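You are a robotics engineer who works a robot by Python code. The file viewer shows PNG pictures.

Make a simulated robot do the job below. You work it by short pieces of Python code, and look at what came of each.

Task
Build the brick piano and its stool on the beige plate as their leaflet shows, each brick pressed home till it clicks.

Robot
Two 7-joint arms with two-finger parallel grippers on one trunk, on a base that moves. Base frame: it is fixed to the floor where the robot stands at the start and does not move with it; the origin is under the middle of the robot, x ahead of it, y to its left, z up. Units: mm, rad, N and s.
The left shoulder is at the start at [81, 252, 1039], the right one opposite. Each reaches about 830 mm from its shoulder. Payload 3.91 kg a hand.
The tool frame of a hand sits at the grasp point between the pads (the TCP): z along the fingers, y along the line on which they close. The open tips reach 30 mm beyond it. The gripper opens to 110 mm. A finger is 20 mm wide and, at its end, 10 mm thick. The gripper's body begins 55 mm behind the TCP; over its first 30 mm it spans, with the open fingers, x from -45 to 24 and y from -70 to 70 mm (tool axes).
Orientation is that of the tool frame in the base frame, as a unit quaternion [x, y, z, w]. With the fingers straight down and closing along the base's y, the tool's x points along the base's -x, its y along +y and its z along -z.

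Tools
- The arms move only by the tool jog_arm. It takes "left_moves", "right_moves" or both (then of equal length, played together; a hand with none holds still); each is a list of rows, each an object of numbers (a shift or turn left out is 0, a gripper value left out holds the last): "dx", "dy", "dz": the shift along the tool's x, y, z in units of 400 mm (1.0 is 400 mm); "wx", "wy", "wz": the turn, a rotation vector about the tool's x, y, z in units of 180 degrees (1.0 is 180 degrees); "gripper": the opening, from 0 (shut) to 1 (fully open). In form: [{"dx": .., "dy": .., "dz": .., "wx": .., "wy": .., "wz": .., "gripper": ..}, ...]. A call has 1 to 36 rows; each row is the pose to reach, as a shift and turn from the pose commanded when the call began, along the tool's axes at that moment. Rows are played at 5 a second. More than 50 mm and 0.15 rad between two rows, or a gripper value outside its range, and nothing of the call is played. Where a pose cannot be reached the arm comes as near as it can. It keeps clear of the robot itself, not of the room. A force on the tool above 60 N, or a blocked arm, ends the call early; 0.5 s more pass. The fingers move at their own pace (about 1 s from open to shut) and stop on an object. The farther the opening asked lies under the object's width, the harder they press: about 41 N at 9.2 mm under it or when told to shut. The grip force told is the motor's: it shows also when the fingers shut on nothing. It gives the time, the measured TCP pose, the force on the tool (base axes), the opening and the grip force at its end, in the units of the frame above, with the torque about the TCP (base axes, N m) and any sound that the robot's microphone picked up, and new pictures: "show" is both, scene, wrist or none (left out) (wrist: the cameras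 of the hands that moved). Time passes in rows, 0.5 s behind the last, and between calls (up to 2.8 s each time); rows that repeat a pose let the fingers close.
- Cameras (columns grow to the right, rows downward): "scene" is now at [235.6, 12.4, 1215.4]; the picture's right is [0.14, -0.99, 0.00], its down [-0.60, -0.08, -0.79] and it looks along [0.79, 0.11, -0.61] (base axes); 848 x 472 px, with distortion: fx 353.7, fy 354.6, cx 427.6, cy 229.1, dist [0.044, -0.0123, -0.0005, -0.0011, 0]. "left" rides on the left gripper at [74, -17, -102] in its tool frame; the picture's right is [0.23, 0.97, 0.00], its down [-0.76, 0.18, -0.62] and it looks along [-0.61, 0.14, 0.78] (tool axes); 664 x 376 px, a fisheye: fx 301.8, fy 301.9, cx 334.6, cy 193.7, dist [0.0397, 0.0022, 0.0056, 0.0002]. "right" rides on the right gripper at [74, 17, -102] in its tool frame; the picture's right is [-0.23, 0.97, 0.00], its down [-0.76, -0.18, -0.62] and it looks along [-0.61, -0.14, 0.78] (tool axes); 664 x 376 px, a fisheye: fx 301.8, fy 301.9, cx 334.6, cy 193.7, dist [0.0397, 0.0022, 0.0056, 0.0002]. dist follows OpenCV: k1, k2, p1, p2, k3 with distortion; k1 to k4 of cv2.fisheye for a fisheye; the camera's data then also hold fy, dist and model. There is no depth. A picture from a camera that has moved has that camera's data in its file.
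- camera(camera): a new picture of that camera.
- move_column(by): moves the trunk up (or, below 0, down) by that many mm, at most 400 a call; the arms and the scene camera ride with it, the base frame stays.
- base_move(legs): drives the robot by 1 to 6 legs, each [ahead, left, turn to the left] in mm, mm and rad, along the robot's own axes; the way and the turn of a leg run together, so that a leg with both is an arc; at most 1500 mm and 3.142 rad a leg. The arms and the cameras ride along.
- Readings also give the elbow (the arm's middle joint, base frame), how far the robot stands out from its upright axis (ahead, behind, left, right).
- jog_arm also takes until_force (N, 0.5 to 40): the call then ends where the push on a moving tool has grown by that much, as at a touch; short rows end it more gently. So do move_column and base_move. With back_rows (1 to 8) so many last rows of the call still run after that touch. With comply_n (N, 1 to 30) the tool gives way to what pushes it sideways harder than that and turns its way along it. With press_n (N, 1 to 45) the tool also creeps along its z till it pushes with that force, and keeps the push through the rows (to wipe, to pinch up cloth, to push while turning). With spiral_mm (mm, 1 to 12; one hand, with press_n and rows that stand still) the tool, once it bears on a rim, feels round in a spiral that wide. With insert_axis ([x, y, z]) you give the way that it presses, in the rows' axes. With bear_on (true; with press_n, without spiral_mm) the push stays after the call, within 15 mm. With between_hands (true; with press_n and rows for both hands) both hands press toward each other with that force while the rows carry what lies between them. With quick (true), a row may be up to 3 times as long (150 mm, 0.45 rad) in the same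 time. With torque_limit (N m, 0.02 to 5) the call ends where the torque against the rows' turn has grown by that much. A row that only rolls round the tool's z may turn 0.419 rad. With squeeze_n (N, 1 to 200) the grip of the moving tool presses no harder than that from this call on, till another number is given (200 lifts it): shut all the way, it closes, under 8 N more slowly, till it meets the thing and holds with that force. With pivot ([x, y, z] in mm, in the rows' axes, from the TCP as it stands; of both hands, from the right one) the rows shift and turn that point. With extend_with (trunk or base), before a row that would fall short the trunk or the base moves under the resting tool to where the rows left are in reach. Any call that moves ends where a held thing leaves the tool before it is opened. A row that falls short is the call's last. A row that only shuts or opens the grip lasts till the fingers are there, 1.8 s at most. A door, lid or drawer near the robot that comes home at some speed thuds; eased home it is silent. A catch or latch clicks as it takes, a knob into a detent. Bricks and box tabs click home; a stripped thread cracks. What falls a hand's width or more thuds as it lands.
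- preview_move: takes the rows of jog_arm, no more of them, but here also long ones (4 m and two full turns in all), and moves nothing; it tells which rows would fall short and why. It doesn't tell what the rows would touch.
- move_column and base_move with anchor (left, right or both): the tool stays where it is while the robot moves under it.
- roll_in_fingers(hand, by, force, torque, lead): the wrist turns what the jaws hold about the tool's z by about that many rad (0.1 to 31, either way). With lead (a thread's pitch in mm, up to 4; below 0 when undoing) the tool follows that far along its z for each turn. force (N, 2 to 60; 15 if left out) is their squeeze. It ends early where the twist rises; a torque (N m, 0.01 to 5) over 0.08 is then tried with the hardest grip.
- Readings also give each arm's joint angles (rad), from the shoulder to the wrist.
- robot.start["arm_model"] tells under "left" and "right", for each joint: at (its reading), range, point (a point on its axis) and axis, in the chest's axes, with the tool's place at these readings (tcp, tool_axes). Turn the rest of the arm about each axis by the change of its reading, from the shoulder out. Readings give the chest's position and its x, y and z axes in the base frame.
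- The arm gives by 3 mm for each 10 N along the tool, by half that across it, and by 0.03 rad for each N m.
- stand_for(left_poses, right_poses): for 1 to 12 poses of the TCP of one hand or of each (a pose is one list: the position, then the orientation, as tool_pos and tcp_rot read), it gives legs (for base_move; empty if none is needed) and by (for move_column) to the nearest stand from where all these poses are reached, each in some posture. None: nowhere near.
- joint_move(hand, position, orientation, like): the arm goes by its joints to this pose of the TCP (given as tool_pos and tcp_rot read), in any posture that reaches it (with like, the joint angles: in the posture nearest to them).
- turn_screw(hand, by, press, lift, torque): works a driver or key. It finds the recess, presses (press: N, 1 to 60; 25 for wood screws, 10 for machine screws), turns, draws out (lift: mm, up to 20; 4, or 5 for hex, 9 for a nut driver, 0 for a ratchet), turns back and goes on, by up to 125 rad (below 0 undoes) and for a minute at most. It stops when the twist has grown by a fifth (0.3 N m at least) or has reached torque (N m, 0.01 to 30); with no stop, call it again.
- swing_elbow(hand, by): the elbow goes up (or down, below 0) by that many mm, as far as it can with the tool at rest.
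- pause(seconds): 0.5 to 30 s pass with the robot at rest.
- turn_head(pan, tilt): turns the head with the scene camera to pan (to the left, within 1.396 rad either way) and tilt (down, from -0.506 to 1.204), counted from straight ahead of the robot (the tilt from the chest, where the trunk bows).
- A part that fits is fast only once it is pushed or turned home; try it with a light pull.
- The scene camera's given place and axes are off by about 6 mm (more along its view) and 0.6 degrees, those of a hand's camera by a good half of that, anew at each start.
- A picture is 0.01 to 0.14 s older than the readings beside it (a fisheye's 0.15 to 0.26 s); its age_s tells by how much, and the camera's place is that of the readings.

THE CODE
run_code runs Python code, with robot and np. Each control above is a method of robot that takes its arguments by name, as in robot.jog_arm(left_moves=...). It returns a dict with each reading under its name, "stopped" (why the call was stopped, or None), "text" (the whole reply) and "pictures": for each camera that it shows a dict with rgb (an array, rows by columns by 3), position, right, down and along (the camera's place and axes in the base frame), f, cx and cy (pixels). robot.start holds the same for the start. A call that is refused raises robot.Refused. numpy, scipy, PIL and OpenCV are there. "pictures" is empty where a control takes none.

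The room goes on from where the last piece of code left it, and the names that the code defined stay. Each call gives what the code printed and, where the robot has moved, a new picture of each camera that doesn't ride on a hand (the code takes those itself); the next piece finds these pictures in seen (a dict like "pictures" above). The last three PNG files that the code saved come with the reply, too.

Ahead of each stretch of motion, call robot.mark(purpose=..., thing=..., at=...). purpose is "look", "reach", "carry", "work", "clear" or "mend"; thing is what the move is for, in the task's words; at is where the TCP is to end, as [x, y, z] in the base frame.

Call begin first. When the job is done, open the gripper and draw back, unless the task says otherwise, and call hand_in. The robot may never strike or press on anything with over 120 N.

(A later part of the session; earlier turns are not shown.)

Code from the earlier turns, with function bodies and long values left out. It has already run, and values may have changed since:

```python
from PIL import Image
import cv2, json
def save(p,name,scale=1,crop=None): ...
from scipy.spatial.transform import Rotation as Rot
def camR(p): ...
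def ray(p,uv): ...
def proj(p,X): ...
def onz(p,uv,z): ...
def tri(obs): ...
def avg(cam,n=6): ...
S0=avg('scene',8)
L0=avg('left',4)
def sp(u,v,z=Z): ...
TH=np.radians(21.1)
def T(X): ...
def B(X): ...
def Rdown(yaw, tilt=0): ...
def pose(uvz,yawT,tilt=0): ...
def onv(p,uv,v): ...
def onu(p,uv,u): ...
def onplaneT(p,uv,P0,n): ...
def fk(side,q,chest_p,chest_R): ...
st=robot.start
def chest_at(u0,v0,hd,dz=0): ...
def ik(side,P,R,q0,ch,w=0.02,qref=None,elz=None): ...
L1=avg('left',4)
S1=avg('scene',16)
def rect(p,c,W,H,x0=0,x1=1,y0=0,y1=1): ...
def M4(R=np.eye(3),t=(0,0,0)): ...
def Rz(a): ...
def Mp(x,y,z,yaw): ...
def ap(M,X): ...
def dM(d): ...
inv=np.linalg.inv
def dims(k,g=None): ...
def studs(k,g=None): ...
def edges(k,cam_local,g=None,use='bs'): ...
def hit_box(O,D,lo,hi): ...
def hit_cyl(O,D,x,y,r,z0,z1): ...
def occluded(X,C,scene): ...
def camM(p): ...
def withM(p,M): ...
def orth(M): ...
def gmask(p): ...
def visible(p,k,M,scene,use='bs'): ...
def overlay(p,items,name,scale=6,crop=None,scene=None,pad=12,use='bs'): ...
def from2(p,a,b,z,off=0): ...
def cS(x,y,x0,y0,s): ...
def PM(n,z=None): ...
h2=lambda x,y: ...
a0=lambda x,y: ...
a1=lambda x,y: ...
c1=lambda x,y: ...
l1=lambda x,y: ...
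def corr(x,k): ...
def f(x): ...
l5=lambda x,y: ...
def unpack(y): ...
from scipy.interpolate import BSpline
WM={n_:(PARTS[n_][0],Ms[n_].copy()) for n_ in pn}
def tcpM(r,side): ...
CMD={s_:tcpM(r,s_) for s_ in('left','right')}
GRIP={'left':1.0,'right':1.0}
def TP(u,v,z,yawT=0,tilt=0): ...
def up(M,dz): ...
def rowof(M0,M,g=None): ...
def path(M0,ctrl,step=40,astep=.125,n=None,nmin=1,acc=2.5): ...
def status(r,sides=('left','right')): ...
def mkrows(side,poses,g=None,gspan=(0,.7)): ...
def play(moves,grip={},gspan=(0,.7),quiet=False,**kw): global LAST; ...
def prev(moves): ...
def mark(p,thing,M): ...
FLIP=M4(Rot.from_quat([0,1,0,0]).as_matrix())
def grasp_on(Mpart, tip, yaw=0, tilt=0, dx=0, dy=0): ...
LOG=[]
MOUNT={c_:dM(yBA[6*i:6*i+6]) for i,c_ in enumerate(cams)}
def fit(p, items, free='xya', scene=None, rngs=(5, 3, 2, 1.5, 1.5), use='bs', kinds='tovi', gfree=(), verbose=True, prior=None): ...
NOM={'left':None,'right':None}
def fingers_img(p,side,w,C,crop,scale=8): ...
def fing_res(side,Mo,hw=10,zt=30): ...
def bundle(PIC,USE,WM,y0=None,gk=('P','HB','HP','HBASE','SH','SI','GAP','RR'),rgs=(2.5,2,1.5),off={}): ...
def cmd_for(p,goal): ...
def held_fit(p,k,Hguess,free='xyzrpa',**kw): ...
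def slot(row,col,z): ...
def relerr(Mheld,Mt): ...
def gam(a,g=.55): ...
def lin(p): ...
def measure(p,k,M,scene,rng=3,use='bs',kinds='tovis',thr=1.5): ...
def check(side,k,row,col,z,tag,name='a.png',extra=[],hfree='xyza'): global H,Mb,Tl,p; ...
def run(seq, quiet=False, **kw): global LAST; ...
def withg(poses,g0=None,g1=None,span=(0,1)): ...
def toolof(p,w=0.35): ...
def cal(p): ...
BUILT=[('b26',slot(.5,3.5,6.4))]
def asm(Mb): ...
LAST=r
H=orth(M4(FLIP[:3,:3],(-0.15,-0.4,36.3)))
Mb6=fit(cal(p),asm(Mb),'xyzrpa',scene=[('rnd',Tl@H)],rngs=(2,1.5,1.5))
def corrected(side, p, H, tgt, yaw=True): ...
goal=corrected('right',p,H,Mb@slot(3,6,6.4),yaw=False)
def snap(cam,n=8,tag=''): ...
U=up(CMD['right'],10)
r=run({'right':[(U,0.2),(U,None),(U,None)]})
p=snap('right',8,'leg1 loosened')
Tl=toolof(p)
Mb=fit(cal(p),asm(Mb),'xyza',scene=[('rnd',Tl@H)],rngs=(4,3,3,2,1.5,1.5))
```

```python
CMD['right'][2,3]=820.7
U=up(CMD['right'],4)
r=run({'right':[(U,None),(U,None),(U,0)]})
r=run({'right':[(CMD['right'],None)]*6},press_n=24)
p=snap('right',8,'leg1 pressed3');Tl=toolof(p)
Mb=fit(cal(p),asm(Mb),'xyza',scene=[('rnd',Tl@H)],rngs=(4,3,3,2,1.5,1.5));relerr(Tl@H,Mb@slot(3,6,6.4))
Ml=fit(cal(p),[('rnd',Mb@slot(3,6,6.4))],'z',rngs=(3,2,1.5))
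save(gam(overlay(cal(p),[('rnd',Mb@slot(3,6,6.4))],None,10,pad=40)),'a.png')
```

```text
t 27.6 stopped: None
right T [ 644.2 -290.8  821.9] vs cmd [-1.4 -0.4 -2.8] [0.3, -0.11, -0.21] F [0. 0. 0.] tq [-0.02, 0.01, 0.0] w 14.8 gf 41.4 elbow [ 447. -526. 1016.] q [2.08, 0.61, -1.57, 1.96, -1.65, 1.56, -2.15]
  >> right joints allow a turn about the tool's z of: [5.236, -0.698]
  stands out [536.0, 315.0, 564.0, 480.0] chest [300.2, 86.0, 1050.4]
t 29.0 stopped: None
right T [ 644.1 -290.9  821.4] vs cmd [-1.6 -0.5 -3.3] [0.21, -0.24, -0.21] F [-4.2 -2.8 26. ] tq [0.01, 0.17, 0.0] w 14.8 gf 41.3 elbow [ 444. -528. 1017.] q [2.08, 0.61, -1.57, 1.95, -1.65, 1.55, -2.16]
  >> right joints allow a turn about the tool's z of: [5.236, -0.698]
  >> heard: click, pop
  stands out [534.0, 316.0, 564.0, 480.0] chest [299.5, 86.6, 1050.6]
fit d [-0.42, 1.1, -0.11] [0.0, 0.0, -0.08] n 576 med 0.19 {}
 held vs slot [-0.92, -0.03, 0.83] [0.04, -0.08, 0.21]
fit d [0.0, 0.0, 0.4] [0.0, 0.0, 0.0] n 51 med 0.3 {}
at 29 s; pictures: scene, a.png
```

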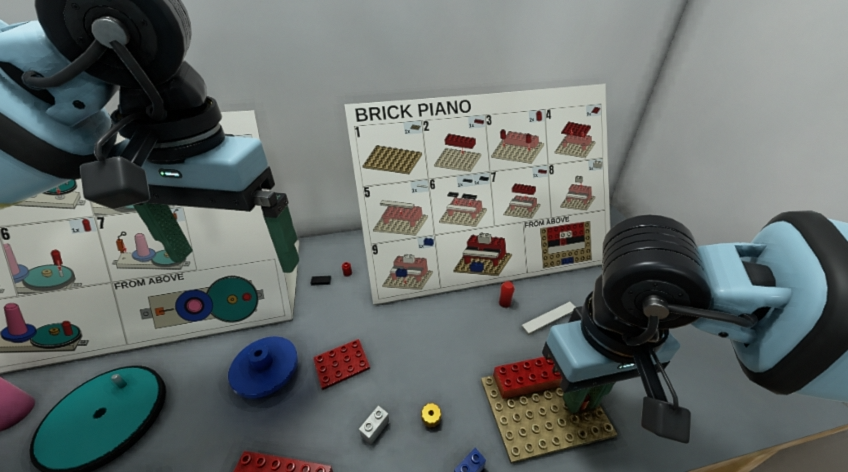

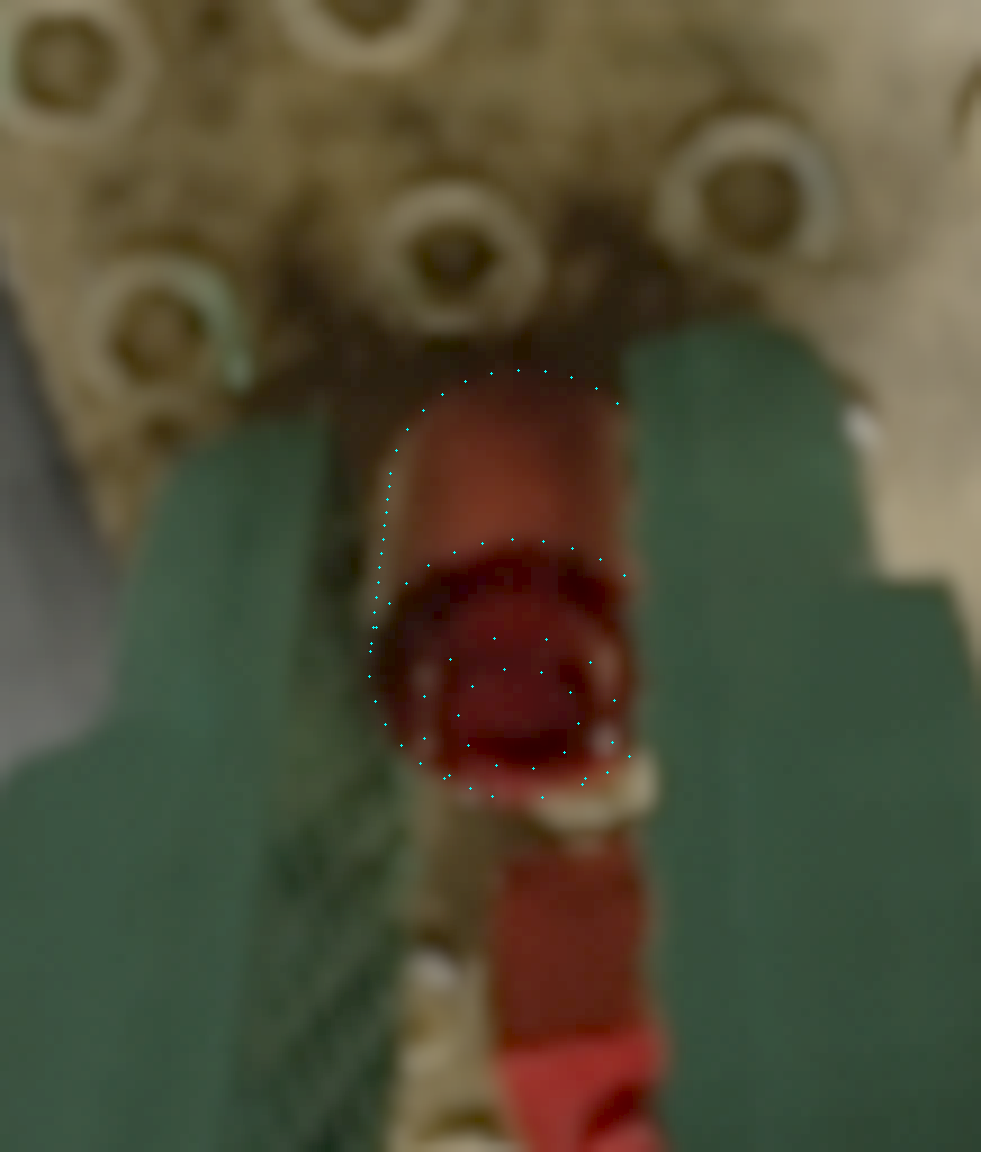

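```python
for s_ in('left','right'): MOUNT[s_]=inv(NOM[s_])@M4(t=(0,0,-2.7))@NOM[s_]@MOUNT[s_]
ZT=779.2;Mb[2,3]=ZT
for n_ in WM: WM[n_][1][2,3]=ZT
CMD['right'][2,3]=820.6-26/2.33
U=up(CMD['right'],11);U2=up(U,5.5)
r=run({'right':[(U,None),(U,0.2),(U2,None),(U2,None)]})
p=snap('right',10,'leg1 open');Tl=toolof(p)
Mb=fit(cal(p),asm(Mb),'xyza',scene=[('rnd',Mb@slot(3,6,6.4))],rngs=(4,3,3,2,1.5,1.5));print(T(Mb[:3,3]),(inv(Mb@slot(3,6,6.4))@Tl)[:3,3])
Ml=fit(cal(p),[('rnd',Mb@slot(3,6,6.4))],'z',rngs=(3,2,1.5));Ml=fit(cal(p),[('rnd',Mb@slot(3,6,6.4))],'yz',rngs=(3,2,1.5))
save(gam(overlay(cal(p),[('rnd',Mb@slot(3,6,6.4))],None,10,pad=40)),'a.png')
```

```text
t 30.2 stopped: None
right T [ 644.5 -291.   824.7] vs cmd [-1.1 -0.6 -1.2] [0.19, -0.13, -0.21] F [ 0.1  0.2 -0.3] tq [-0.02, 0.02, 0.01] w 21.5 gf 0.1 elbow [ 444. -527. 1018.] q [2.09, 0.62, -1.56, 1.96, -1.64, 1.56, -2.15]
  >> right joints allow a turn about the tool's z of: [5.061, -0.698]
  >> heard: click, pop
  stands out [536.0, 316.0, 564.0, 481.0] chest [300.2, 85.9, 1051.2]
fit d [-2.23, -0.32, 2.06] [0.0, 0.0, 0.06] n 606 med 0.2 {}
[ 652.2 -250.9  781.3] [-0.6  0.7 37. ]
fit d [0.0, 0.0, 0.46] [0.0, 0.0, 0.0] n 74 med 0.36 {}
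fit d [0.0, 0.08, 0.5] [0.0, 0.0, 0.0] n 74 med 0.33 {}
at 30 s; pictures: scene, a.png
```

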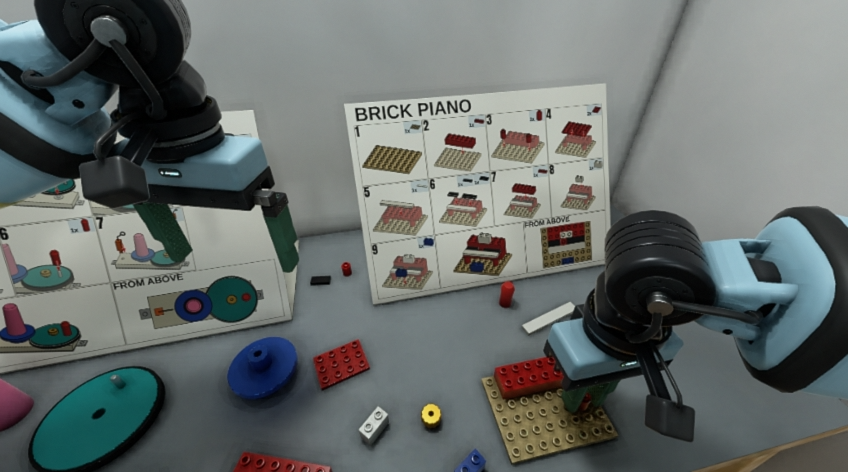

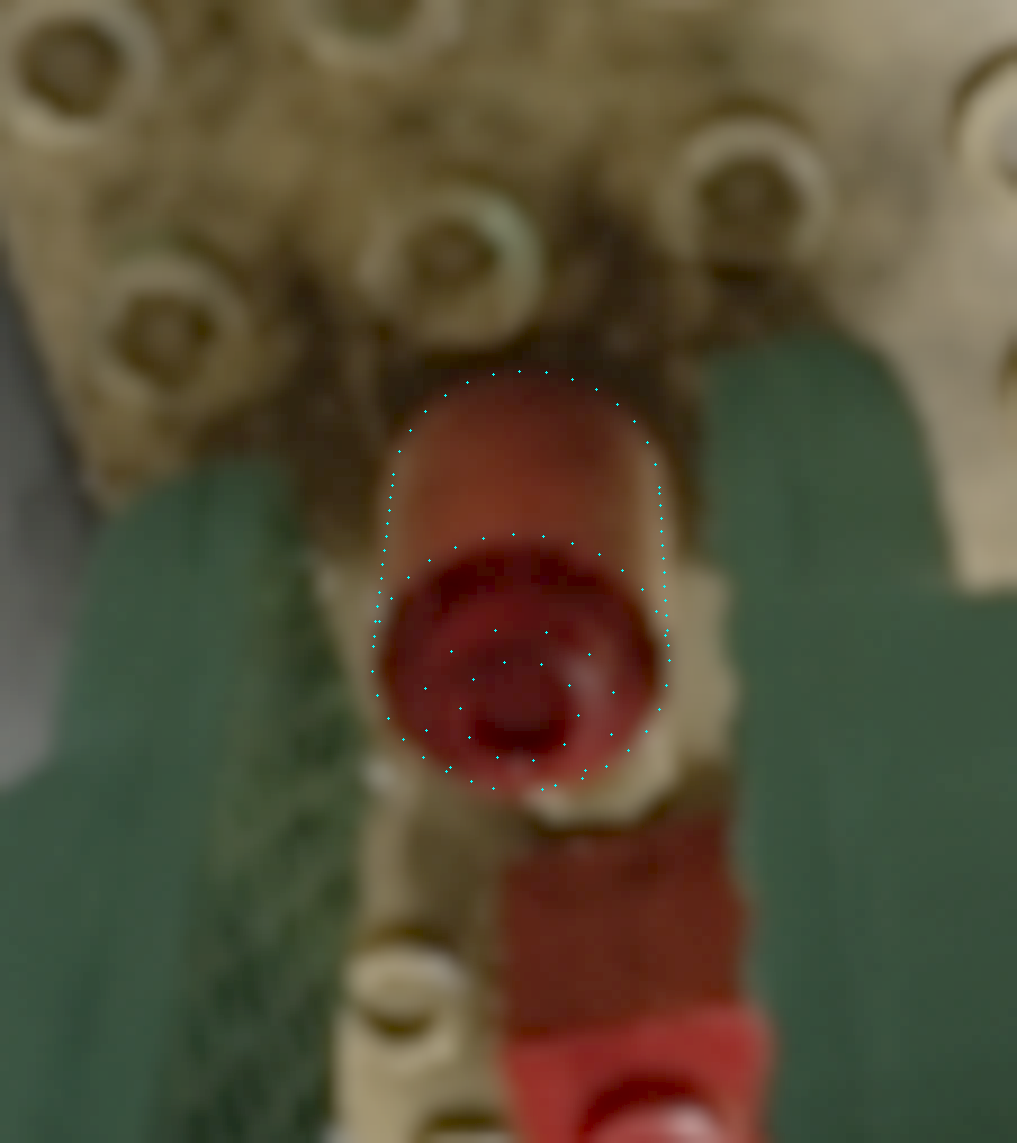

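```python
CMD['right'][2,3]-=0.5
U=CMD['right'].copy();U[2,3]=842.5
mark('mend','round red brick, right leg (step 3)',up(U,-3))
r=run({'right':withg(path(CMD['right'],[U],n=2))+[(U,None),(U,0)]})
r=run({'right':[(CMD['right'],None)]*6},press_n=14)
```

```text
t 31.4 stopped: None
right T [ 644.8 -291.2  842.9] vs cmd [-0.8 -0.8  0.4] [-0.1, 0.17, -0.21] F [-0.5 -0.2 -0.2] tq [0.02, 0.0, -0.01] w 0.0 gf 31.9 elbow [ 448. -530. 1027.] q [2.11, 0.61, -1.54, 1.95, -1.6, 1.59, -2.16]
  >> right joints allow a turn about the tool's z of: [5.061, -0.698]
  stands out [536.0, 315.0, 564.0, 481.0] chest [300.3, 85.9, 1051.2]
t 32.9 stopped: None
right T [ 644.5 -291.4  840.1] vs cmd [-1.1 -1.  -2.4] [0.17, -0.02, -0.21] F [ 1.9 -1.8 11.7] tq [-0.06, -0.04, 0.03] w 0.0 gf 31.5 elbow [ 446. -527. 1024.] q [2.1, 0.61, -1.54, 1.95, -1.61, 1.59, -2.16]
  >> right joints allow a turn about the tool's z of: [5.061, -0.698]
  >> heard: click
  stands out [535.0, 316.0, 564.0, 481.0] chest [299.8, 87.2, 1050.3]
at 33 s; pictures: scene
```

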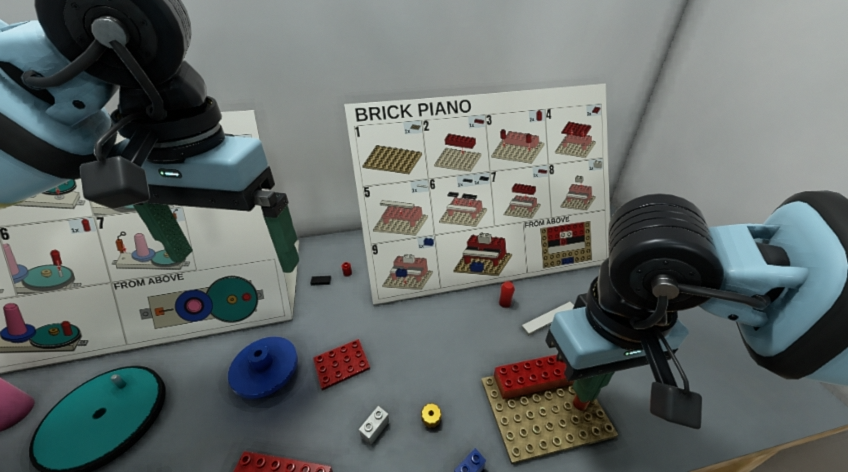

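```python
BUILT.append(('rnd',slot(3,6,6.4)))
CMD['right'][2,3]=840.1;CMD['right'][:3,3]+=B([-0.8,-0.8,0])
p=snap('right',8,'leg1 topped');Tl=toolof(p)
Mb=fit(cal(p),asm(Mb)[:2],'xyza',rngs=(4,3,3,2,1.5,1.5));print(T(Mb[:3,3]),(inv(Mb@slot(3,6,6.4))@Tl)[:3,3])
CMD['right'][2,3]=840.1-12/2.3
S2=snap('scene',6,'s2')
def scal(p): gmask(p);q=withM(p,orth(camM(p))@MOUNT['scene']);q['_l']=lin(p);return q
def drawbox(im,q,M,lo,hi,crop,scale,col):
    import itertools
    V=np.array(list(itertools.product(*zip(lo,hi))),float)
    for i in range(8):
        for j in range(i):
            if bin(i^j).count('1')==1:
                uv=(proj(q,ap(M,np.linspace(V[i],V[j],8)))-crop[:2]+.5)*scale-.5;cv2.polylines(im,[uv.round().astype(np.int32)],False,col,1)
def handview(S,M,crop,scale,boxes):
    im=gam(np.array(Image.fromarray(S['rgb']).crop(crop).resize(((crop[2]-crop[0])*scale,(crop[3]-crop[1])*scale),Image.BICUBIC)),.7).copy()
    for lo,hi,col in boxes: drawbox(im,scal(S),M,lo,hi,crop,scale,col)
    return im
bx=[((-45,-70,-85),(24,70,-55),(255,255,0)),((-10,-65,-55),(10,-55,30),(0,255,255)),((-10,55,-55),(10,65,30),(0,255,255))]
save(handview(S0,tcpM(st,'right'),(600,0,848,225),5,bx),'a.png')
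save(handview(S0,tcpM(st,'left'),(60,40,320,285),5,bx),'b.png')
save(handview(S2,Tl,(520,190,740,440),5,bx[:1]),'c.png')
```

```text
fit d [0.98, -0.4, -1.39] [0.0, 0.0, 0.0] n 645 med 0.17 {}
[ 653.2 -251.3  779.9] [ 0.4  0.5 53.5]
at 33 s; pictures: a.png, b.png, c.png
```

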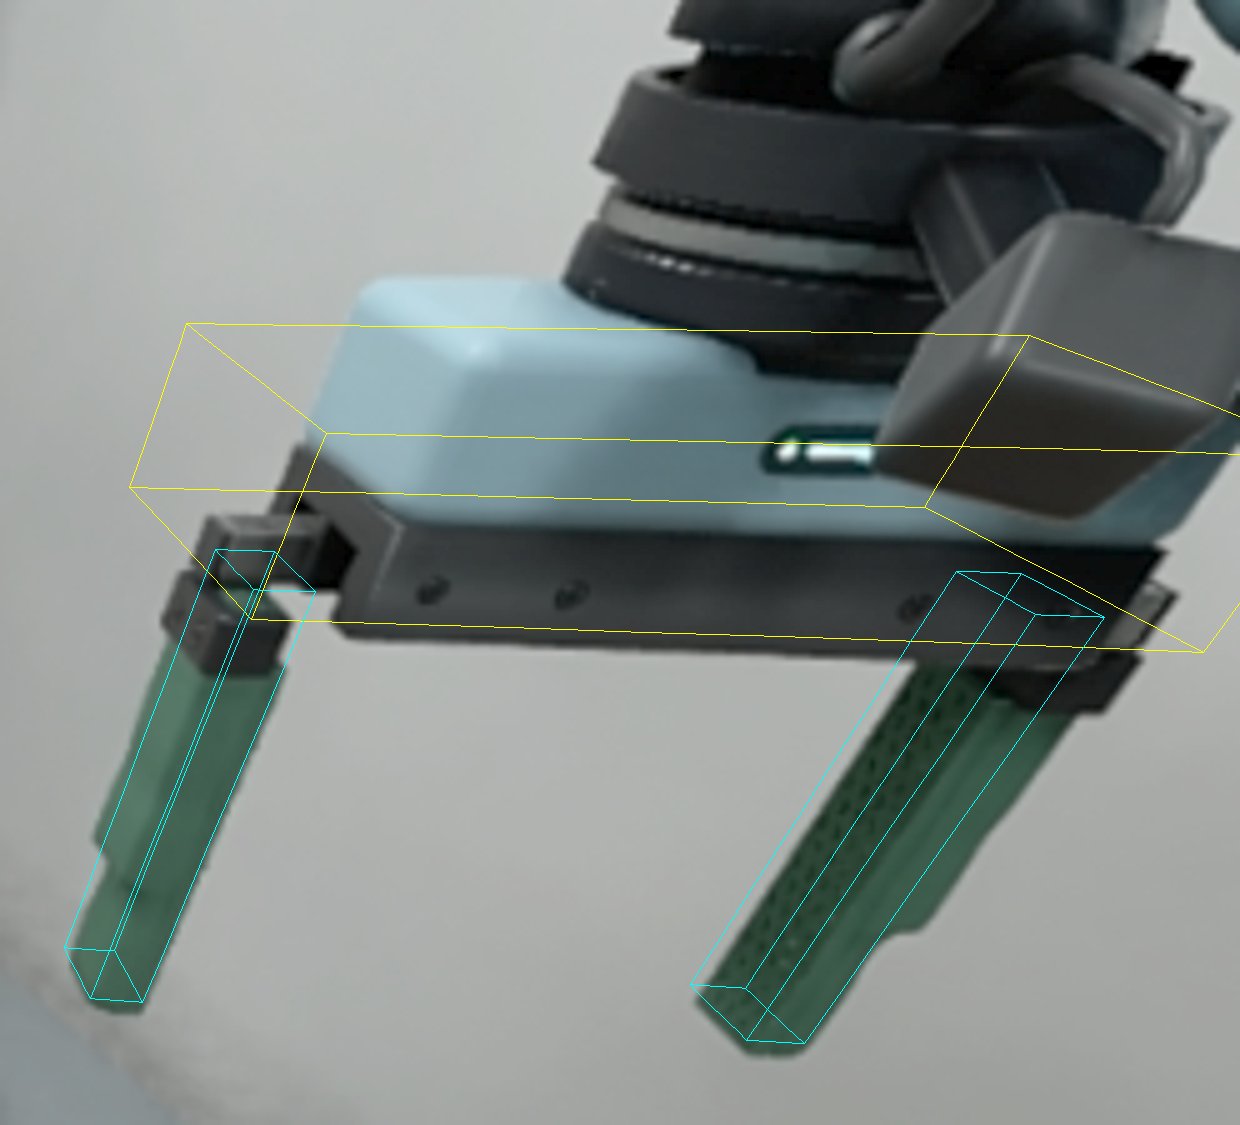

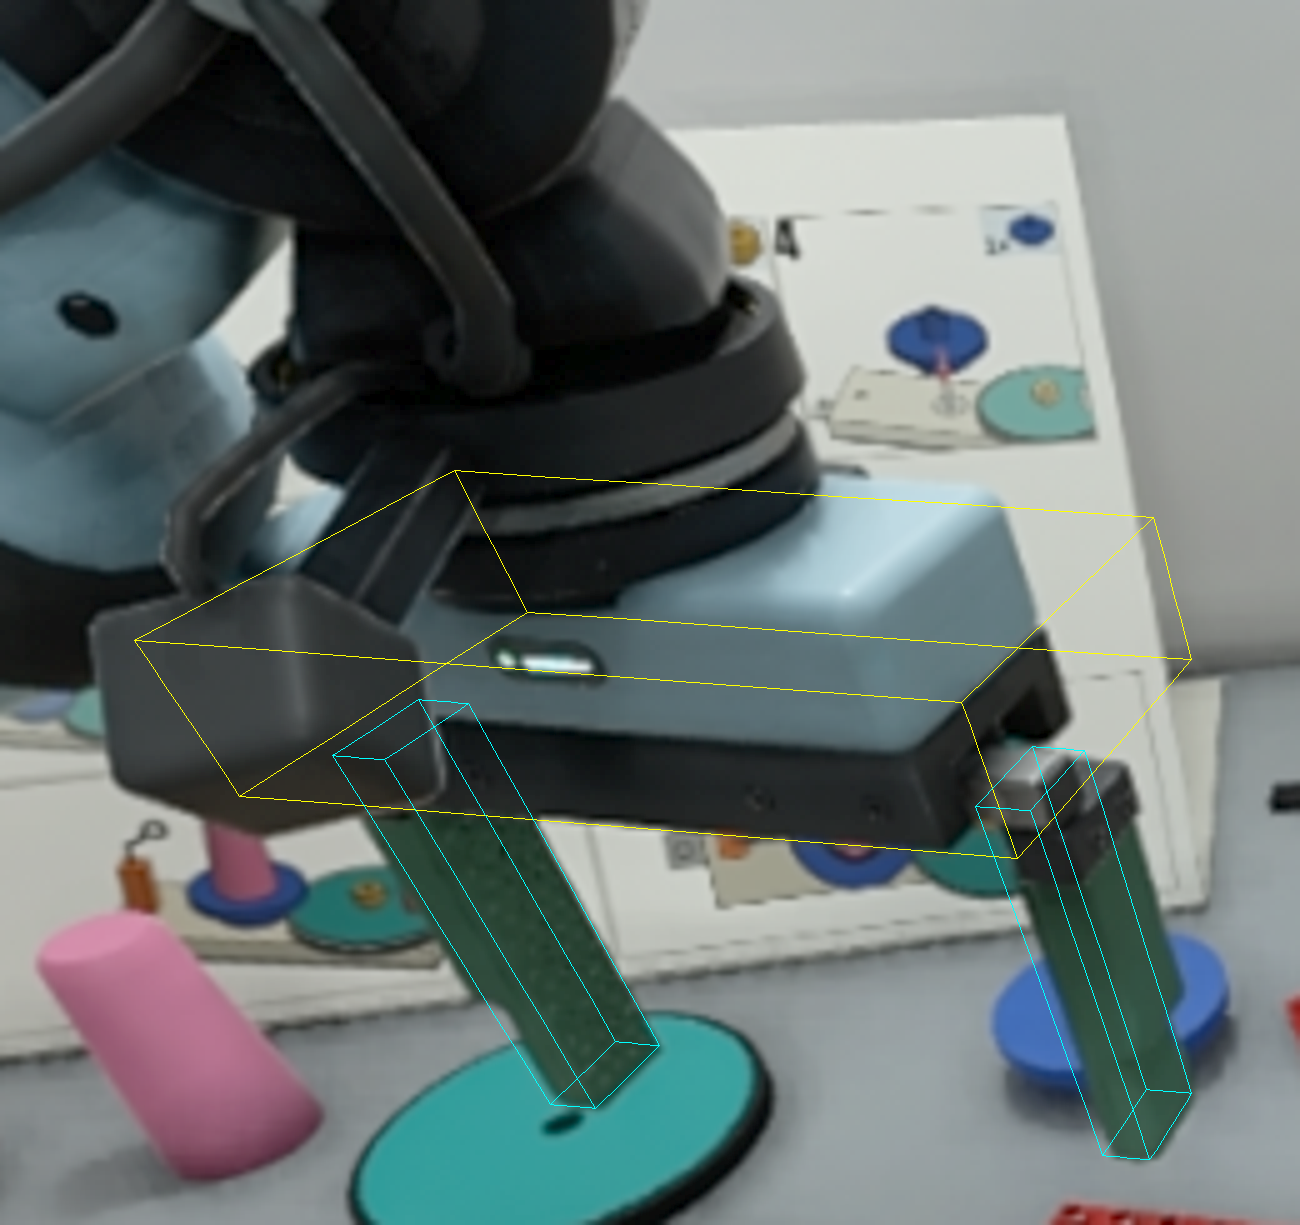

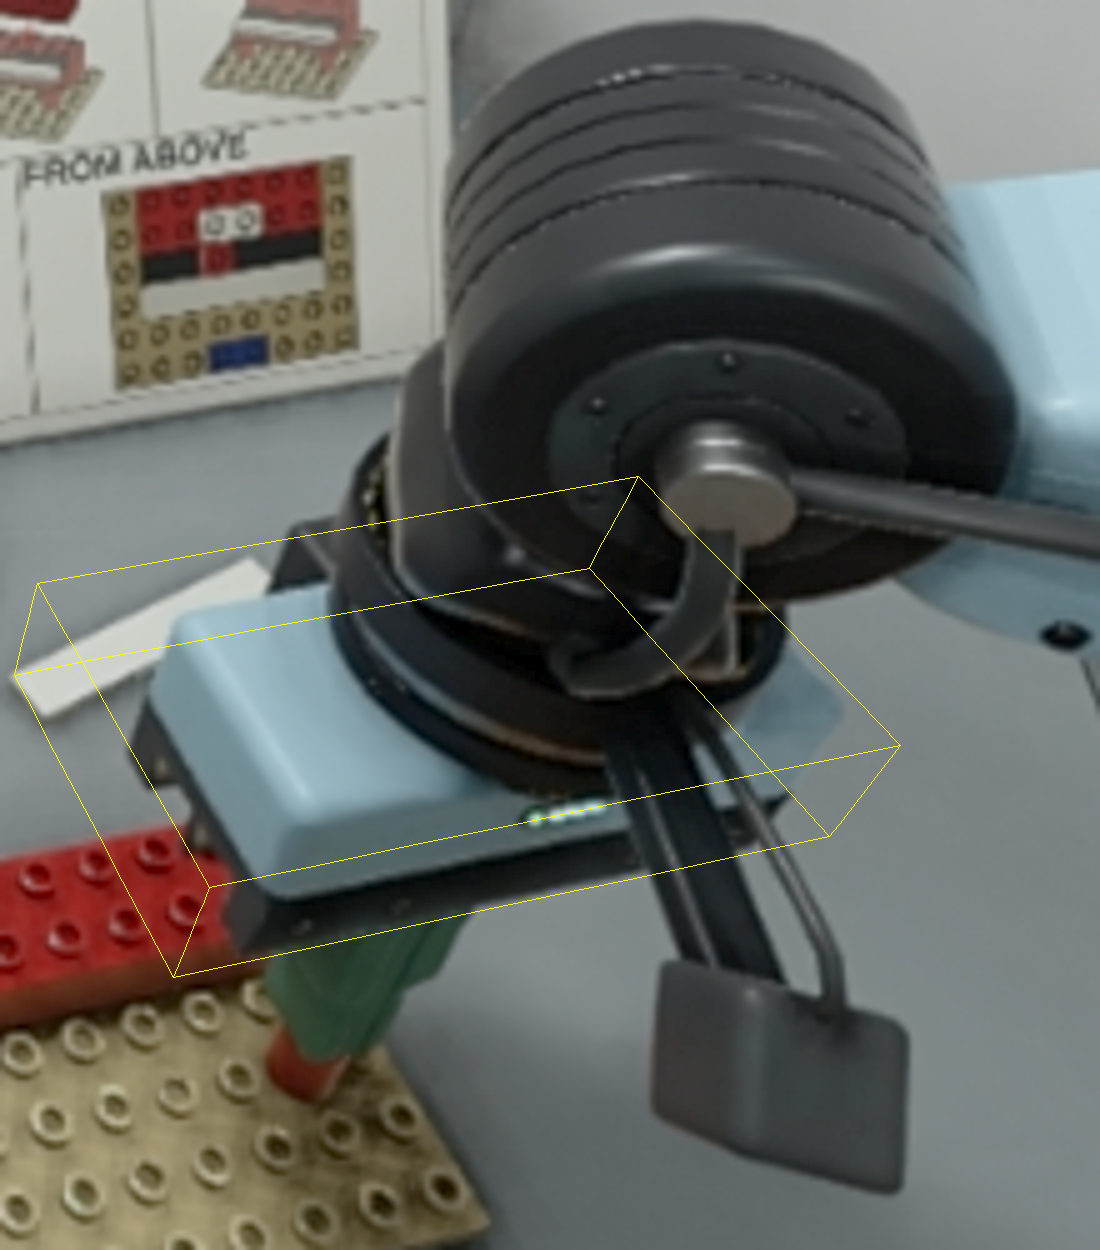

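```python
WM['base']=('base',Mb.copy());ZT=779.6
for n_ in WM: WM[n_][1][2,3]=ZT
def ocal(p): gmask(p);q=withM(p,orth(camM(p))@MOUNT[p['name']]);q['_l']=lin(p);return q
l1c,l0c=ocal(L1),ocal(L0)
for n_ in('r2','t2','p34a'):
    M=fit(l1c,[WM[n_]],'xy' if n_=='r2' else 'xya',rngs=(5,3,2,1.5));WM[n_]=(WM[n_][0],M);print(n_,T(M[:3,3]),np.degrees(np.arctan2(M[1,0],M[0,0])-TH).round(1))
print('piano lf',T(onz(l1c,[l1(222,935),l1(410,1430)],ZT+1)),'gear lf',T(onz(l1c,[h2(656,235),h2(1258,203)],ZT+1)))
print('wall L',T(onz(l0c,[h2(968,5),h2(968,110)],0)),'table left edge',T(onz(l0c,[h2(1183,535),h2(1250,415),h2(1325,272)],ZT)))
s1c=ocal(S1)
print('peg',T(onz(s1c,[h2(1011,604)],ZT)),'pink',T(onz(l1c,[h2(1170,112)],ZT)),T(onz(l1c,[h2(1265,155)],ZT+85)),'board',T(onz(l0c,[h2(1190,195),h2(1165,305),h2(855,197),h2(853,333)],ZT+22)),'orange',T(onz(l0c,[h2(1165,342),h2(1170,378),h2(1152,432)],ZT+8)))
print('axle',T(onz(l0c,[h2(1067,260),h2(940,270)],ZT+22)))
def boxpts(lo,hi,s=6):
    g=[np.linspace(a,b,max(2,int((b-a)/s)+1)) for a,b in zip(lo,hi)];X=np.stack(np.meshgrid(*g,indexing='ij'),-1).reshape(-1,3)
    return X[(np.isclose(X,lo)|np.isclose(X,hi)).any(1)]
def cylpts(r,z0,z1):
    t=np.linspace(0,2*np.pi,36);return np.array([(r*np.cos(a),r*np.sin(a),z) for a in t for z in np.linspace(z0,z1,8)])
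def handpts(side,w):
    sg=-1 if side=='left' else 1
    d=dict(body=boxpts((-25,-58,-100),(25,58,-55)),conn=boxpts((-46,-20,-105),(-24,20,-65)),ring=cylpts(42,-140,-100),wrist=cylpts(62,-240,-140),cam=boxpts((56,17*sg-24,-130),(98,17*sg+24,-85)))
    d['fing']=np.vstack([boxpts((-10,w/2,5),(10,w/2+10,30),4),boxpts((-11,w/2,-62),(11,w/2+16,5))]);d['fing']=np.vstack([d['fing'],d['fing']*[1,-1,1]]);return d
OBST=dict(peg=(808,-262,10,44),yel=(670,-117,14,17),bgear=(775,77,47,28),bhub=(775,77,15,48),teal=(764,254,74,32))
def clear(side,M,w,skip=()):
    out={}
    for nm,P in handpts(side,w).items():
        X=T(ap(M,P));h=X[:,2]-ZT
        for ln,(v0,v1,u0) in dict(piano=(-493,-68,855.5),gear=(51,474,857)).items():
            dn=np.maximum(((u0+.577*h)-X[:,0])*.866,h-268);dv=np.maximum(v0-X[:,1],X[:,1]-v1)
            d=np.where((dn>0)&(dv>0),np.hypot(dn,dv),np.maximum(dn,dv));out[nm+'-'+ln]=d.min()
        for on,(u,v,rr,hh) in OBST.items():
            a=np.hypot(X[:,0]-u,X[:,1]-v)-rr;b=h-hh;out[nm+'-'+on]=np.where((a>0)&(b>0),np.hypot(a,b),np.maximum(a,b)).min()
        out[nm+'-wallL']=(602-X[:,1]).min();out[nm+'-wallR']=(X[:,1]+630).min()
        if nm!='fing': out[nm+'-table']=h.min()
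    return [(k,round(float(v),1)) for k,v in sorted(out.items(),key=lambda t:t[1])[:3]]
ROT180=M4(Rz(np.pi))
chn=(np.array(LAST['chest position']),np.array(LAST['chest axes']).T)
def tiltgrasp(Mpart,low,yaw,tilt,fwd,flip=True):
    g=Mpart@M4(Rz(np.radians(yaw)))@grasp_on(np.eye(4),low+10*np.sin(np.radians(tilt)),0,tilt,dx=fwd);return g@ROT180 if flip else g
Mr2=Mp(*WM['r2'][1][:3,3],TH)
for yaw,tilt in((-30,30),(-35,25),(-40,25),(-35,30),(-25,35)):
    g=tiltgrasp(Mr2,6.5,yaw,tilt,3);print(yaw,tilt,clear('left',g,32))
    q0=np.array(LAST['left_joint angles']);q0[6]=1
    for gg in(g,tiltgrasp(Mb@slot(3,1,6.4),6.5,yaw,tilt,3)):
        q,e,er,pts=ik('left',gg[:3,3],gg[:3,:3],q0,chn,w=0.003,elz=1030);print('    ',q.round(2).tolist(),round(e,1),T(pts[3]))
for tilt in(35,40,45,50): print('t2',tilt,clear('left',tiltgrasp(WM['t2'][1],1,0,tilt,4),46),clear('left',tiltgrasp(WM['t2'][1],1,0,tilt,4,False),46))
```

```text
fit d [-1.82, 0.45, 0.0] [0.0, 0.0, 0.0] n 75 med 0.11 {}
r2 [938.7 -28.7 779.6] -36.6
fit d [-1.23, 1.1, 0.0] [0.0, 0.0, -1.49] n 84 med 0.16 {}
t2 [929.5  15.1 779.6] -10.3
fit d [-1.06, 0.52, 0.0] [0.0, 0.0, 0.03] n 263 med 0.28 {}
p34a [768.6 -12.5 779.6] -76.4
piano lf [[859.2 -64.5 780.6]
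 [968.2 -63.7 780.6]] gear lf [[859.2  56.1 780.6]
 [860.7 480.6 780.6]]
wall L [[549.1 607.6   0. ]
 [746.8 614.3   0. ]] table left edge [[1011.8  602.8  779.6]
 [ 827.4  595.5  779.6]
 [ 671.7  609.1  779.6]]
peg [[ 812.1 -269.2  779.6]] pink [[801.  374.4 779.6]] [[798.1 366.6 864.6]] board [[595.3 388.5 801.6]
 [675.5 394.9 801.6]
 [588.9 164.2 801.6]
 [673.2 164.8 801.6]] orange [[718.8 423.7 787.6]
 [755.9 445.4 787.6]
 [815.4 452.2 787.6]]
axle [[636.2 300.6 801.6]
 [636.5 215.4 801.6]]
-30 30 [('body-gear', -3.3), ('fing-piano', 10.9), ('body-piano', 13.0)]
     [2.14, 0.77, -1.71, 1.7, -2.01, 1.06, 0.91] 0.0 [ 733.7  308.2 1029.9]
     [2.14, 0.12, -1.72, 2.04, -2.17, 1.55, 1.79] 0.0 [ 732.    92.4 1030. ]
-35 25 [('body-gear', -4.4), ('cam-piano', 8.8), ('body-piano', 10.5)]
     [2.13, 0.75, -1.69, 1.62, -1.87, 1.1, 0.71] 0.0 [ 736.2  300.5 1029.9]
     [2.14, 0.15, -1.69, 2.0, -2.08, 1.49, 1.64] 0.0 [ 735.1  101.9 1030. ]
-40 25 [('body-gear', -7.4), ('cam-piano', 6.1), ('fing-piano', 11.6)]
     [2.13, 0.76, -1.69, 1.61, -1.83, 1.07, 0.59] 0.0 [ 735.1  303.9 1029.9]
     [2.14, 0.17, -1.69, 2.02, -2.08, 1.45, 1.55] 0.0 [ 737.5  109.6 1030. ]
-35 30 [('body-gear', -6.6), ('fing-piano', 11.3), ('cam-piano', 16.1)]
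     [2.14, 0.79, -1.71, 1.69, -1.97, 1.02, 0.79] 0.0 [ 732.   313.3 1029.9]
     [2.14, 0.15, -1.72, 2.06, -2.18, 1.5, 1.71] 0.0 [ 735.   101.6 1030. ]
-25 35 [('body-gear', -0.8), ('fing-piano', 11.0), ('body-piano', 15.2)]
     [2.14, 0.78, -1.75, 1.77, -2.17, 1.05, 1.11] 0.0 [ 732.6  311.5 1029.9]
     [2.14, 0.07, -1.75, 2.05, -2.24, 1.62, 1.93] 0.0 [ 726.9   78.8 1030. ]
t2 35 [('fing-gear', -9.1), ('body-gear', -5.8), ('cam-gear', -2.1)] [('fing-gear', -9.1), ('body-gear', -5.8), ('conn-gear', 13.3)]
t2 40 [('fing-gear', -9.7), ('body-gear', -0.7), ('cam-gear', 5.6)] [('fing-gear', -9.7), ('body-gear', -0.7), ('cam-bgear', 4.5)]
t2 45 [('fing-gear', -10.2), ('body-gear', 3.8), ('cam-gear', 16.9)] [('fing-gear', -10.2), ('cam-bgear', -7.9), ('body-gear', 3.8)]
t2 50 [('fing-gear', -10.7), ('body-gear', 7.7), ('conn-bgear', 17.6)] [('cam-bgear', -16.4), ('fing-gear', -10.7), ('cam-table', 7.5)]
at 33 s; pictures: none, as the robot has not moved
```

```python
LEAF=dict(piano=(-490,-64.5,857.5),gear=(55.5,481,858))
OBST=dict(peg=(812,-269,11,46),yel=(670,-117,14,17),bgear=(775,79,47,28),bhub=(775,79,15,48),teal=(764,256,74,32),pink=(801,374,26,95),ax1=(636,300,5,75),ax2=(636,215,5,55))
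def handpts(side,w):
    sg=-1 if side=='left' else 1
    d=dict(body=boxpts((-25,-58,-100),(25,58,-55),4),conn=boxpts((-46,-20,-105),(-24,20,-65)),ring=cylpts(42,-140,-100),wrist=cylpts(62,-240,-140),cam=boxpts((56,17*sg-24,-130),(98,17*sg+24,-85)))
    d['fing']=np.vstack([boxpts((-10,w/2,5),(10,w/2+10,30),4),boxpts((-10.5,w/2,-62),(10.5,w/2+15,5),3)]);d['fing']=np.vstack([d['fing'],d['fing']*[1,-1,1]]);return d
def clear(side,M,w,n=3):
    out={}
    for nm,P in handpts(side,w).items():
        X=T(ap(M,P));h=X[:,2]-ZT
        def cmb(a,b): return np.where((a>0)&(b>0),np.hypot(a,b),np.maximum(a,b)).min()
        for ln,(v0,v1,u0) in LEAF.items(): out[nm+'-'+ln]=cmb(np.maximum(((u0+.577*h)-X[:,0])*.866,h-268),np.maximum(v0-X[:,1],X[:,1]-v1))
        for on,(u,v,rr,hh) in OBST.items(): out[nm+'-'+on]=cmb(np.hypot(X[:,0]-u,X[:,1]-v)-rr,h-hh)
        out[nm+'-board']=cmb(np.maximum(np.abs(X[:,0]-633)-45,np.abs(X[:,1]-279)-118),h-24)
        out[nm+'-wallL']=(605-X[:,1]).min();out[nm+'-wallR']=(X[:,1]+630).min()
        if nm!='fing': out[nm+'-table']=h.min()
    return [(k,round(float(v),1)) for k,v in sorted(out.items(),key=lambda t:t[1])[:n]]
for tilt in(30,35,40,45):
    for yaw in(-5,-12,-18,-24):
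        print(tilt,yaw,clear('left',tiltgrasp(Mr2,6.5,yaw,tilt,3),28,4))
```

```text
30 -5 [('body-piano', -3.0), ('fing-piano', 6.9), ('body-gear', 23.1), ('cam-piano', 26.2)]
30 -12 [('body-piano', 1.2), ('fing-piano', 7.5), ('body-gear', 16.5), ('cam-piano', 22.6)]
30 -18 [('body-piano', 4.6), ('fing-piano', 8.3), ('body-gear', 10.2), ('cam-piano', 19.7)]
30 -24 [('body-gear', 4.8), ('body-piano', 8.8), ('fing-piano', 9.1), ('cam-piano', 17.0)]
35 -5 [('body-piano', 2.5), ('fing-piano', 7.1), ('body-gear', 23.2), ('cam-piano', 27.3)]
35 -12 [('body-piano', 6.7), ('fing-piano', 8.0), ('body-gear', 16.3), ('cam-piano', 25.3)]
35 -18 [('fing-piano', 9.1), ('body-gear', 9.1), ('body-piano', 10.5), ('cam-piano', 23.8)]
35 -24 [('body-gear', 3.3), ('fing-piano', 9.3), ('body-piano', 14.5), ('cam-piano', 22.4)]
40 -5 [('fing-piano', 7.3), ('body-piano', 7.7), ('body-gear', 23.3), ('cam-piano', 29.7)]
40 -12 [('fing-piano', 8.5), ('body-piano', 11.9), ('body-gear', 16.1), ('cam-piano', 29.6)]
40 -18 [('body-gear', 8.2), ('fing-piano', 9.7), ('body-piano', 15.9), ('cam-piano', 29.6)]
40 -24 [('body-gear', 1.4), ('fing-piano', 9.5), ('body-piano', 19.9), ('cam-piano', 29.8)]
45 -5 [('fing-piano', 7.5), ('body-piano', 12.3), ('body-gear', 23.6), ('cam-piano', 35.8)]
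45 -12 [('fing-piano', 8.9), ('body-gear', 15.9), ('body-piano', 16.6), ('cam-piano', 37.1)]
45 -18 [('body-gear', 7.3), ('fing-piano', 9.9), ('body-piano', 20.6), ('fing-gear', 37.7)]
45 -24 [('body-gear', 0.6), ('fing-piano', 9.8), ('body-piano', 24.8), ('fing-gear', 31.3)]
at 33 s; pictures: none, as the robot has not moved
```

```python
def back(M,d): return M@M4(t=(0,0,-d))
g3=tiltgrasp(Mr2,6.5,-14,40,3);pre=back(g3,50)
l_read=[tcpM(q['read'],'left')[:3,3] for q in LOG if q['read'].get('left_tool_pos')];print(np.mean(l_read[-10:],0),CMD['left'][:3,3])
CMD['left'][:3,3]=np.mean(l_read[-10:],0)
c1_=TP(780,40,975,55,0);c2_=TP(810,10,940,130,0);c2_[:3,:3]=(Rot.from_matrix(CMD['left'][:3,:3])*Rot.from_rotvec(0.8*Rot.from_matrix(CMD['left'][:3,:3].T@pre[:3,:3]).as_rotvec())).as_matrix()
print(np.degrees(Rot.from_matrix(CMD['left'][:3,:3].T@pre[:3,:3]).as_rotvec()))
def ppath(keys,step=40,astep=.135,n=None,acc=2.5):
    # keys: rows of (u,v,z,spin yaw,lean direction,lean) in table frame, degrees; quadratic B-spline through them as controls
    C=np.array([[u,v,z,y,t*np.cos(np.radians(d)),t*np.sin(np.radians(d))] for u,v,z,y,d,t in keys],float);N=len(C);k=min(2,N-1)
    D=BSpline(np.r_[[0]*k,np.linspace(0,1,N-k+1),[1]*k],C,k)(np.linspace(0,1,400))
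    def mk(E):
        R=Rot.from_euler('z',TH)*Rot.from_rotvec(np.radians(np.c_[E[:,5],-E[:,4],0*E[:,4]]))*Rot.from_euler('z',np.radians(E[:,3:4]))*Rot.from_quat([0,1,0,0]);return R
    R=mk(D);da=(R[:-1].inv()*R[1:]).magnitude()
    c=np.r_[0,np.cumsum(np.maximum(np.linalg.norm(np.diff(D[:,:3],axis=0),axis=1)/step,da/astep)+1e-9)]
    def prof(m): i=np.arange(m)+.5;return np.minimum(1,np.minimum(i+.5,m-i)/acc)
    if n is None:
        n=1
        while prof(n).sum()<c[-1]: n+=1
    s=np.cumsum(prof(n));s=s/s[-1]*c[-1];E=np.stack([np.interp(s,c,D[:,j]) for j in range(6)],1)
    return [M4(R_,B(e[:3])) for R_,e in zip(mk(E).as_matrix(),E)]
def key(M,near=0,du=0,dv=0,dz=0):
    R=Rz(-TH)@M[:3,:3];zt=R[:,2];t=np.arccos(np.clip(-zt[2],-1,1));d=np.arctan2(zt[1],zt[0])
    S=Rot.from_rotvec([t*np.sin(d),-t*np.cos(d),0]).as_matrix().T@R@FLIP[:3,:3].T;y=np.degrees(np.arctan2(S[1,0],S[0,0]));y=near+(y-near+180)%360-180
    return [*(T(M[:3,3])+[du,dv,dz]),y,np.degrees(d),np.degrees(t)]
print(key(CMD['left']),key(pre,160))
PL=ppath([key(CMD['left']),[770,30,985,60,-14,5],[790,0,945,150,-14,30],key(pre,160)])
print(len(PL),np.abs(PL[-1]-pre).max())
for M in PL[1::3]+[pre,back(g3,25),g3]: print(T(M[:3,3]),clear('left',M,30 if T(M[:3,3])[2]<930 else 110))
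PR=ppath([key(CMD['right']),key(CMD['right'],dz=65),[730,-440,885,10,0,0]],n=len(PL)-8)
prev({'left':PL,'right':PR})
```

```text
[720.2 351.8 985.7] [721.  352.5 986. ]
[-59.3   3.6 163. ]
[np.float64(798.5226947365583), np.float64(68.95775221587104), np.float64(985.6599999999999), np.float64(-20.928112661460744), np.float64(0.0), np.float64(0.0)] [np.float64(891.6871933107388), np.float64(-16.9951802164681), np.float64(853.8114315463837), np.float64(166.0), np.float64(-13.999999999999998), np.float64(40.00000000000001)]
28 5.684341886080802e-14
[795.5  64.7 985.5] [('fing-gear', 121.7), ('fing-bhub', 131.8), ('conn-gear', 147.8)]
[788.6  54.2 984.6] [('fing-bhub', 126.4), ('fing-piano', 140.1), ('fing-gear', 140.9)]
[783.   44.1 982.7] [('fing-bhub', 122.1), ('fing-piano', 128.0), ('fing-gear', 129.6)]
[779.1  34.4 979.5] [('fing-gear', 115.7), ('fing-bhub', 117.2), ('fing-piano', 123.8)]
[777.4  25.4 974.7] [('fing-gear', 104.7), ('fing-bhub', 113.9), ('fing-piano', 120.3)]
[778.8  17.2 967.7] [('fing-gear', 98.4), ('fing-bhub', 113.7), ('fing-bgear', 119.2)]
[786.5   9.6 955.6] [('fing-gear', 90.0), ('fing-bgear', 113.8), ('fing-bhub', 115.7)]
[810.4   0.2 929.7] [('fing-gear', 89.4), ('fing-bhub', 100.4), ('fing-bgear', 100.4)]
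[869.  -13.  874.3] [('fing-piano', 24.1), ('fing-gear', 47.2), ('body-gear', 66.5)]
[891.7 -17.  853.8] [('fing-piano', 16.7), ('body-gear', 40.4), ('fing-gear', 41.7)]
[907.3 -20.9 834.7] [('fing-piano', 11.8), ('body-gear', 22.3), ('body-piano', 36.5)]
[922.9 -24.8 815.5] [('fing-piano', 7.9), ('body-piano', 13.2), ('body-gear', 13.6)]
28 rows; left hand would fall short: row 26, 27, 28 (row 26: joint 7 at its end (1 is at the shoulder); short by 12.0 mm and 2.077 rad; another posture of the arm reaches the last pose; with extend_with the robot looks for a place from which the rows are in reach)
at 33 s; pictures: scene
```

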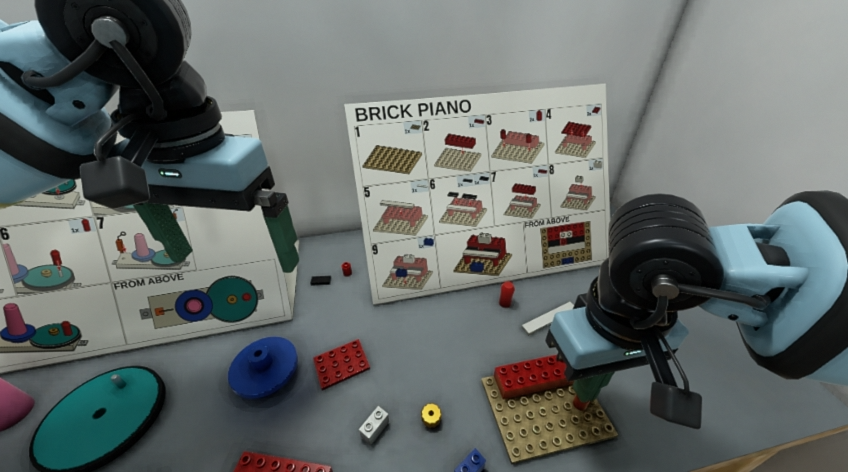

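```python
def rowsof(M0,seq):
    rows=[];last=np.zeros(3)
    for M,g in seq:
        d=rowof(M0,M,g);w=np.array([d['wx'],d['wy'],d['wz']]);nw=np.linalg.norm(w)
        if nw>.5:
            w2=w*(1-2/nw)
            if np.linalg.norm(w2-last)<np.linalg.norm(w-last): w=w2
        last=w;d['wx'],d['wy'],d['wz']=map(float,w);rows.append(d)
    return rows
def mkargs(seq):
    n=max(len(v) for v in seq.values())
    return {s_+'_moves':rowsof(CMD[s_],list(ps)+[(ps[-1][0],None)]*(n-len(ps))) for s_,ps in seq.items()}
def run(seq,quiet=False,**kw):
    global LAST
    r=robot.jog_arm(**mkargs(seq),**kw);LAST=r
    for s_,ps in seq.items():
        CMD[s_]=orth(ps[-1][0]);gs=[g for M,g in ps if g is not None]
        if gs: GRIP[s_]=gs[-1]
    if not quiet or r['stopped'] or 'heard' in r['text']: status(r,list(seq))
    return r
def prev(moves): print(max(len(v) for v in moves.values()),'rows;',robot.preview_move(**mkargs({s_:withg(v) for s_,v in moves.items()}))['text'])
prev({'left':PL+[back(g3,25),g3],'right':PR})
W=np.array([[d['wx'],d['wy'],d['wz']] for d in rowsof(CMD['left'],withg(PL))]);print((np.linalg.norm(np.diff(W,axis=0),axis=1)*np.pi).round(3).tolist())
```

```text
30 rows; every row is in reach
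[0.104, 0.13, 0.13, 0.13, 0.13, 0.13, 0.13, 0.13, 0.13, 0.13, 0.13, 0.13, 0.13, 0.131, 0.131, 0.131, 0.132, 0.132, 0.133, 0.135, 0.136, 0.139, 0.142, 0.146, 0.151, 0.08, 0.024]
at 33 s; pictures: scene
```

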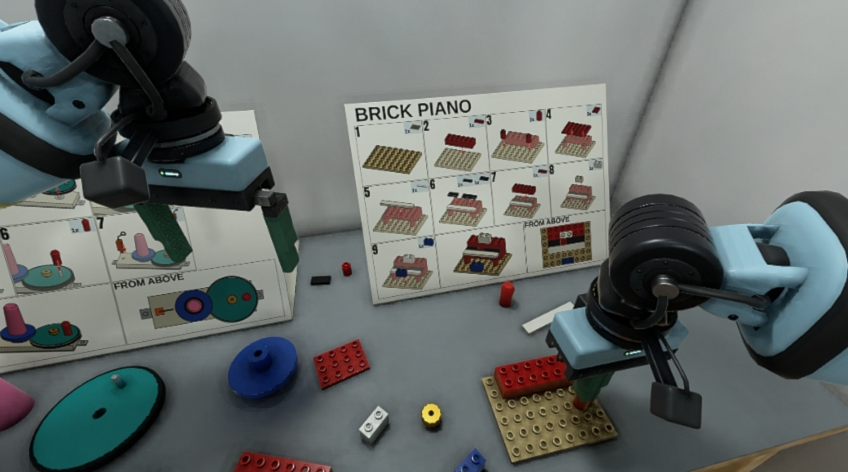

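```python
pre=back(g3,45)
PL=ppath([key(CMD['left']),[775,35,985,60,-14,5],key(back(g3,170),160),key(pre,160)],astep=.128,step=32);print(len(PL))
print([clear('left',M,30,1) for M in PL[-6:]])
PR=ppath([key(CMD['right']),key(CMD['right'],dz=65),[730,-440,885,10,0,0]],n=12)
mark('reach','round red brick, left leg (step 3)',g3)
r=run({'left':withg(PL,1.0,0.27,(.2,.7))+[(pre,None)],'right':withg(PR,0,1.0,(.3,1))})
p=snap('left',8,'pre r2');save(p,'l.png',2)
overlay(cal(p),[WM['r2'],WM['t2']],'a.png',8,pad=30)
```

```text
30
[[('fing-gear', 76.8)], [('fing-gear', 63.2)], [('fing-piano', 39.5)], [('fing-piano', 20.0)], [('fing-piano', 16.9)], [('fing-piano', 14.9)]]
t 39.3 stopped: None
left T [895.1 -18.4 848.5] vs cmd [ 0.3 -0.6 -1.5] [0.04, -0.04, 0.16] F [0.5 0.  0. ] tq [0.01, -0.03, 0.0] w 30.3 gf 0.0 elbow [ 734.  317. 1018.] q [2.08, 0.8, -1.61, 1.95, -2.34, 1.33, 1.38]
right T [ 729.9 -440.2  884. ] vs cmd [-0.1 -0.2 -1. ] [0.0, 0.0, 0.25] F [-1.2  0.3 -0.8] tq [0.01, 0.01, 0.05] w 109.9 gf 0.0 elbow [ 441. -534. 1047.] q [2.17, 0.65, -1.48, 1.43, -1.57, 1.67, -2.9]
  >> left joints allow a turn about the tool's z of: [4.887, -2.269]
  >> right joints allow a turn about the tool's z of: [5.76, 0.0]
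  stands out [655.0, 316.0, 535.0, 501.0] chest [301.7, 87.0, 1048.1]
at 39 s; pictures: scene, l.png, a.png
```

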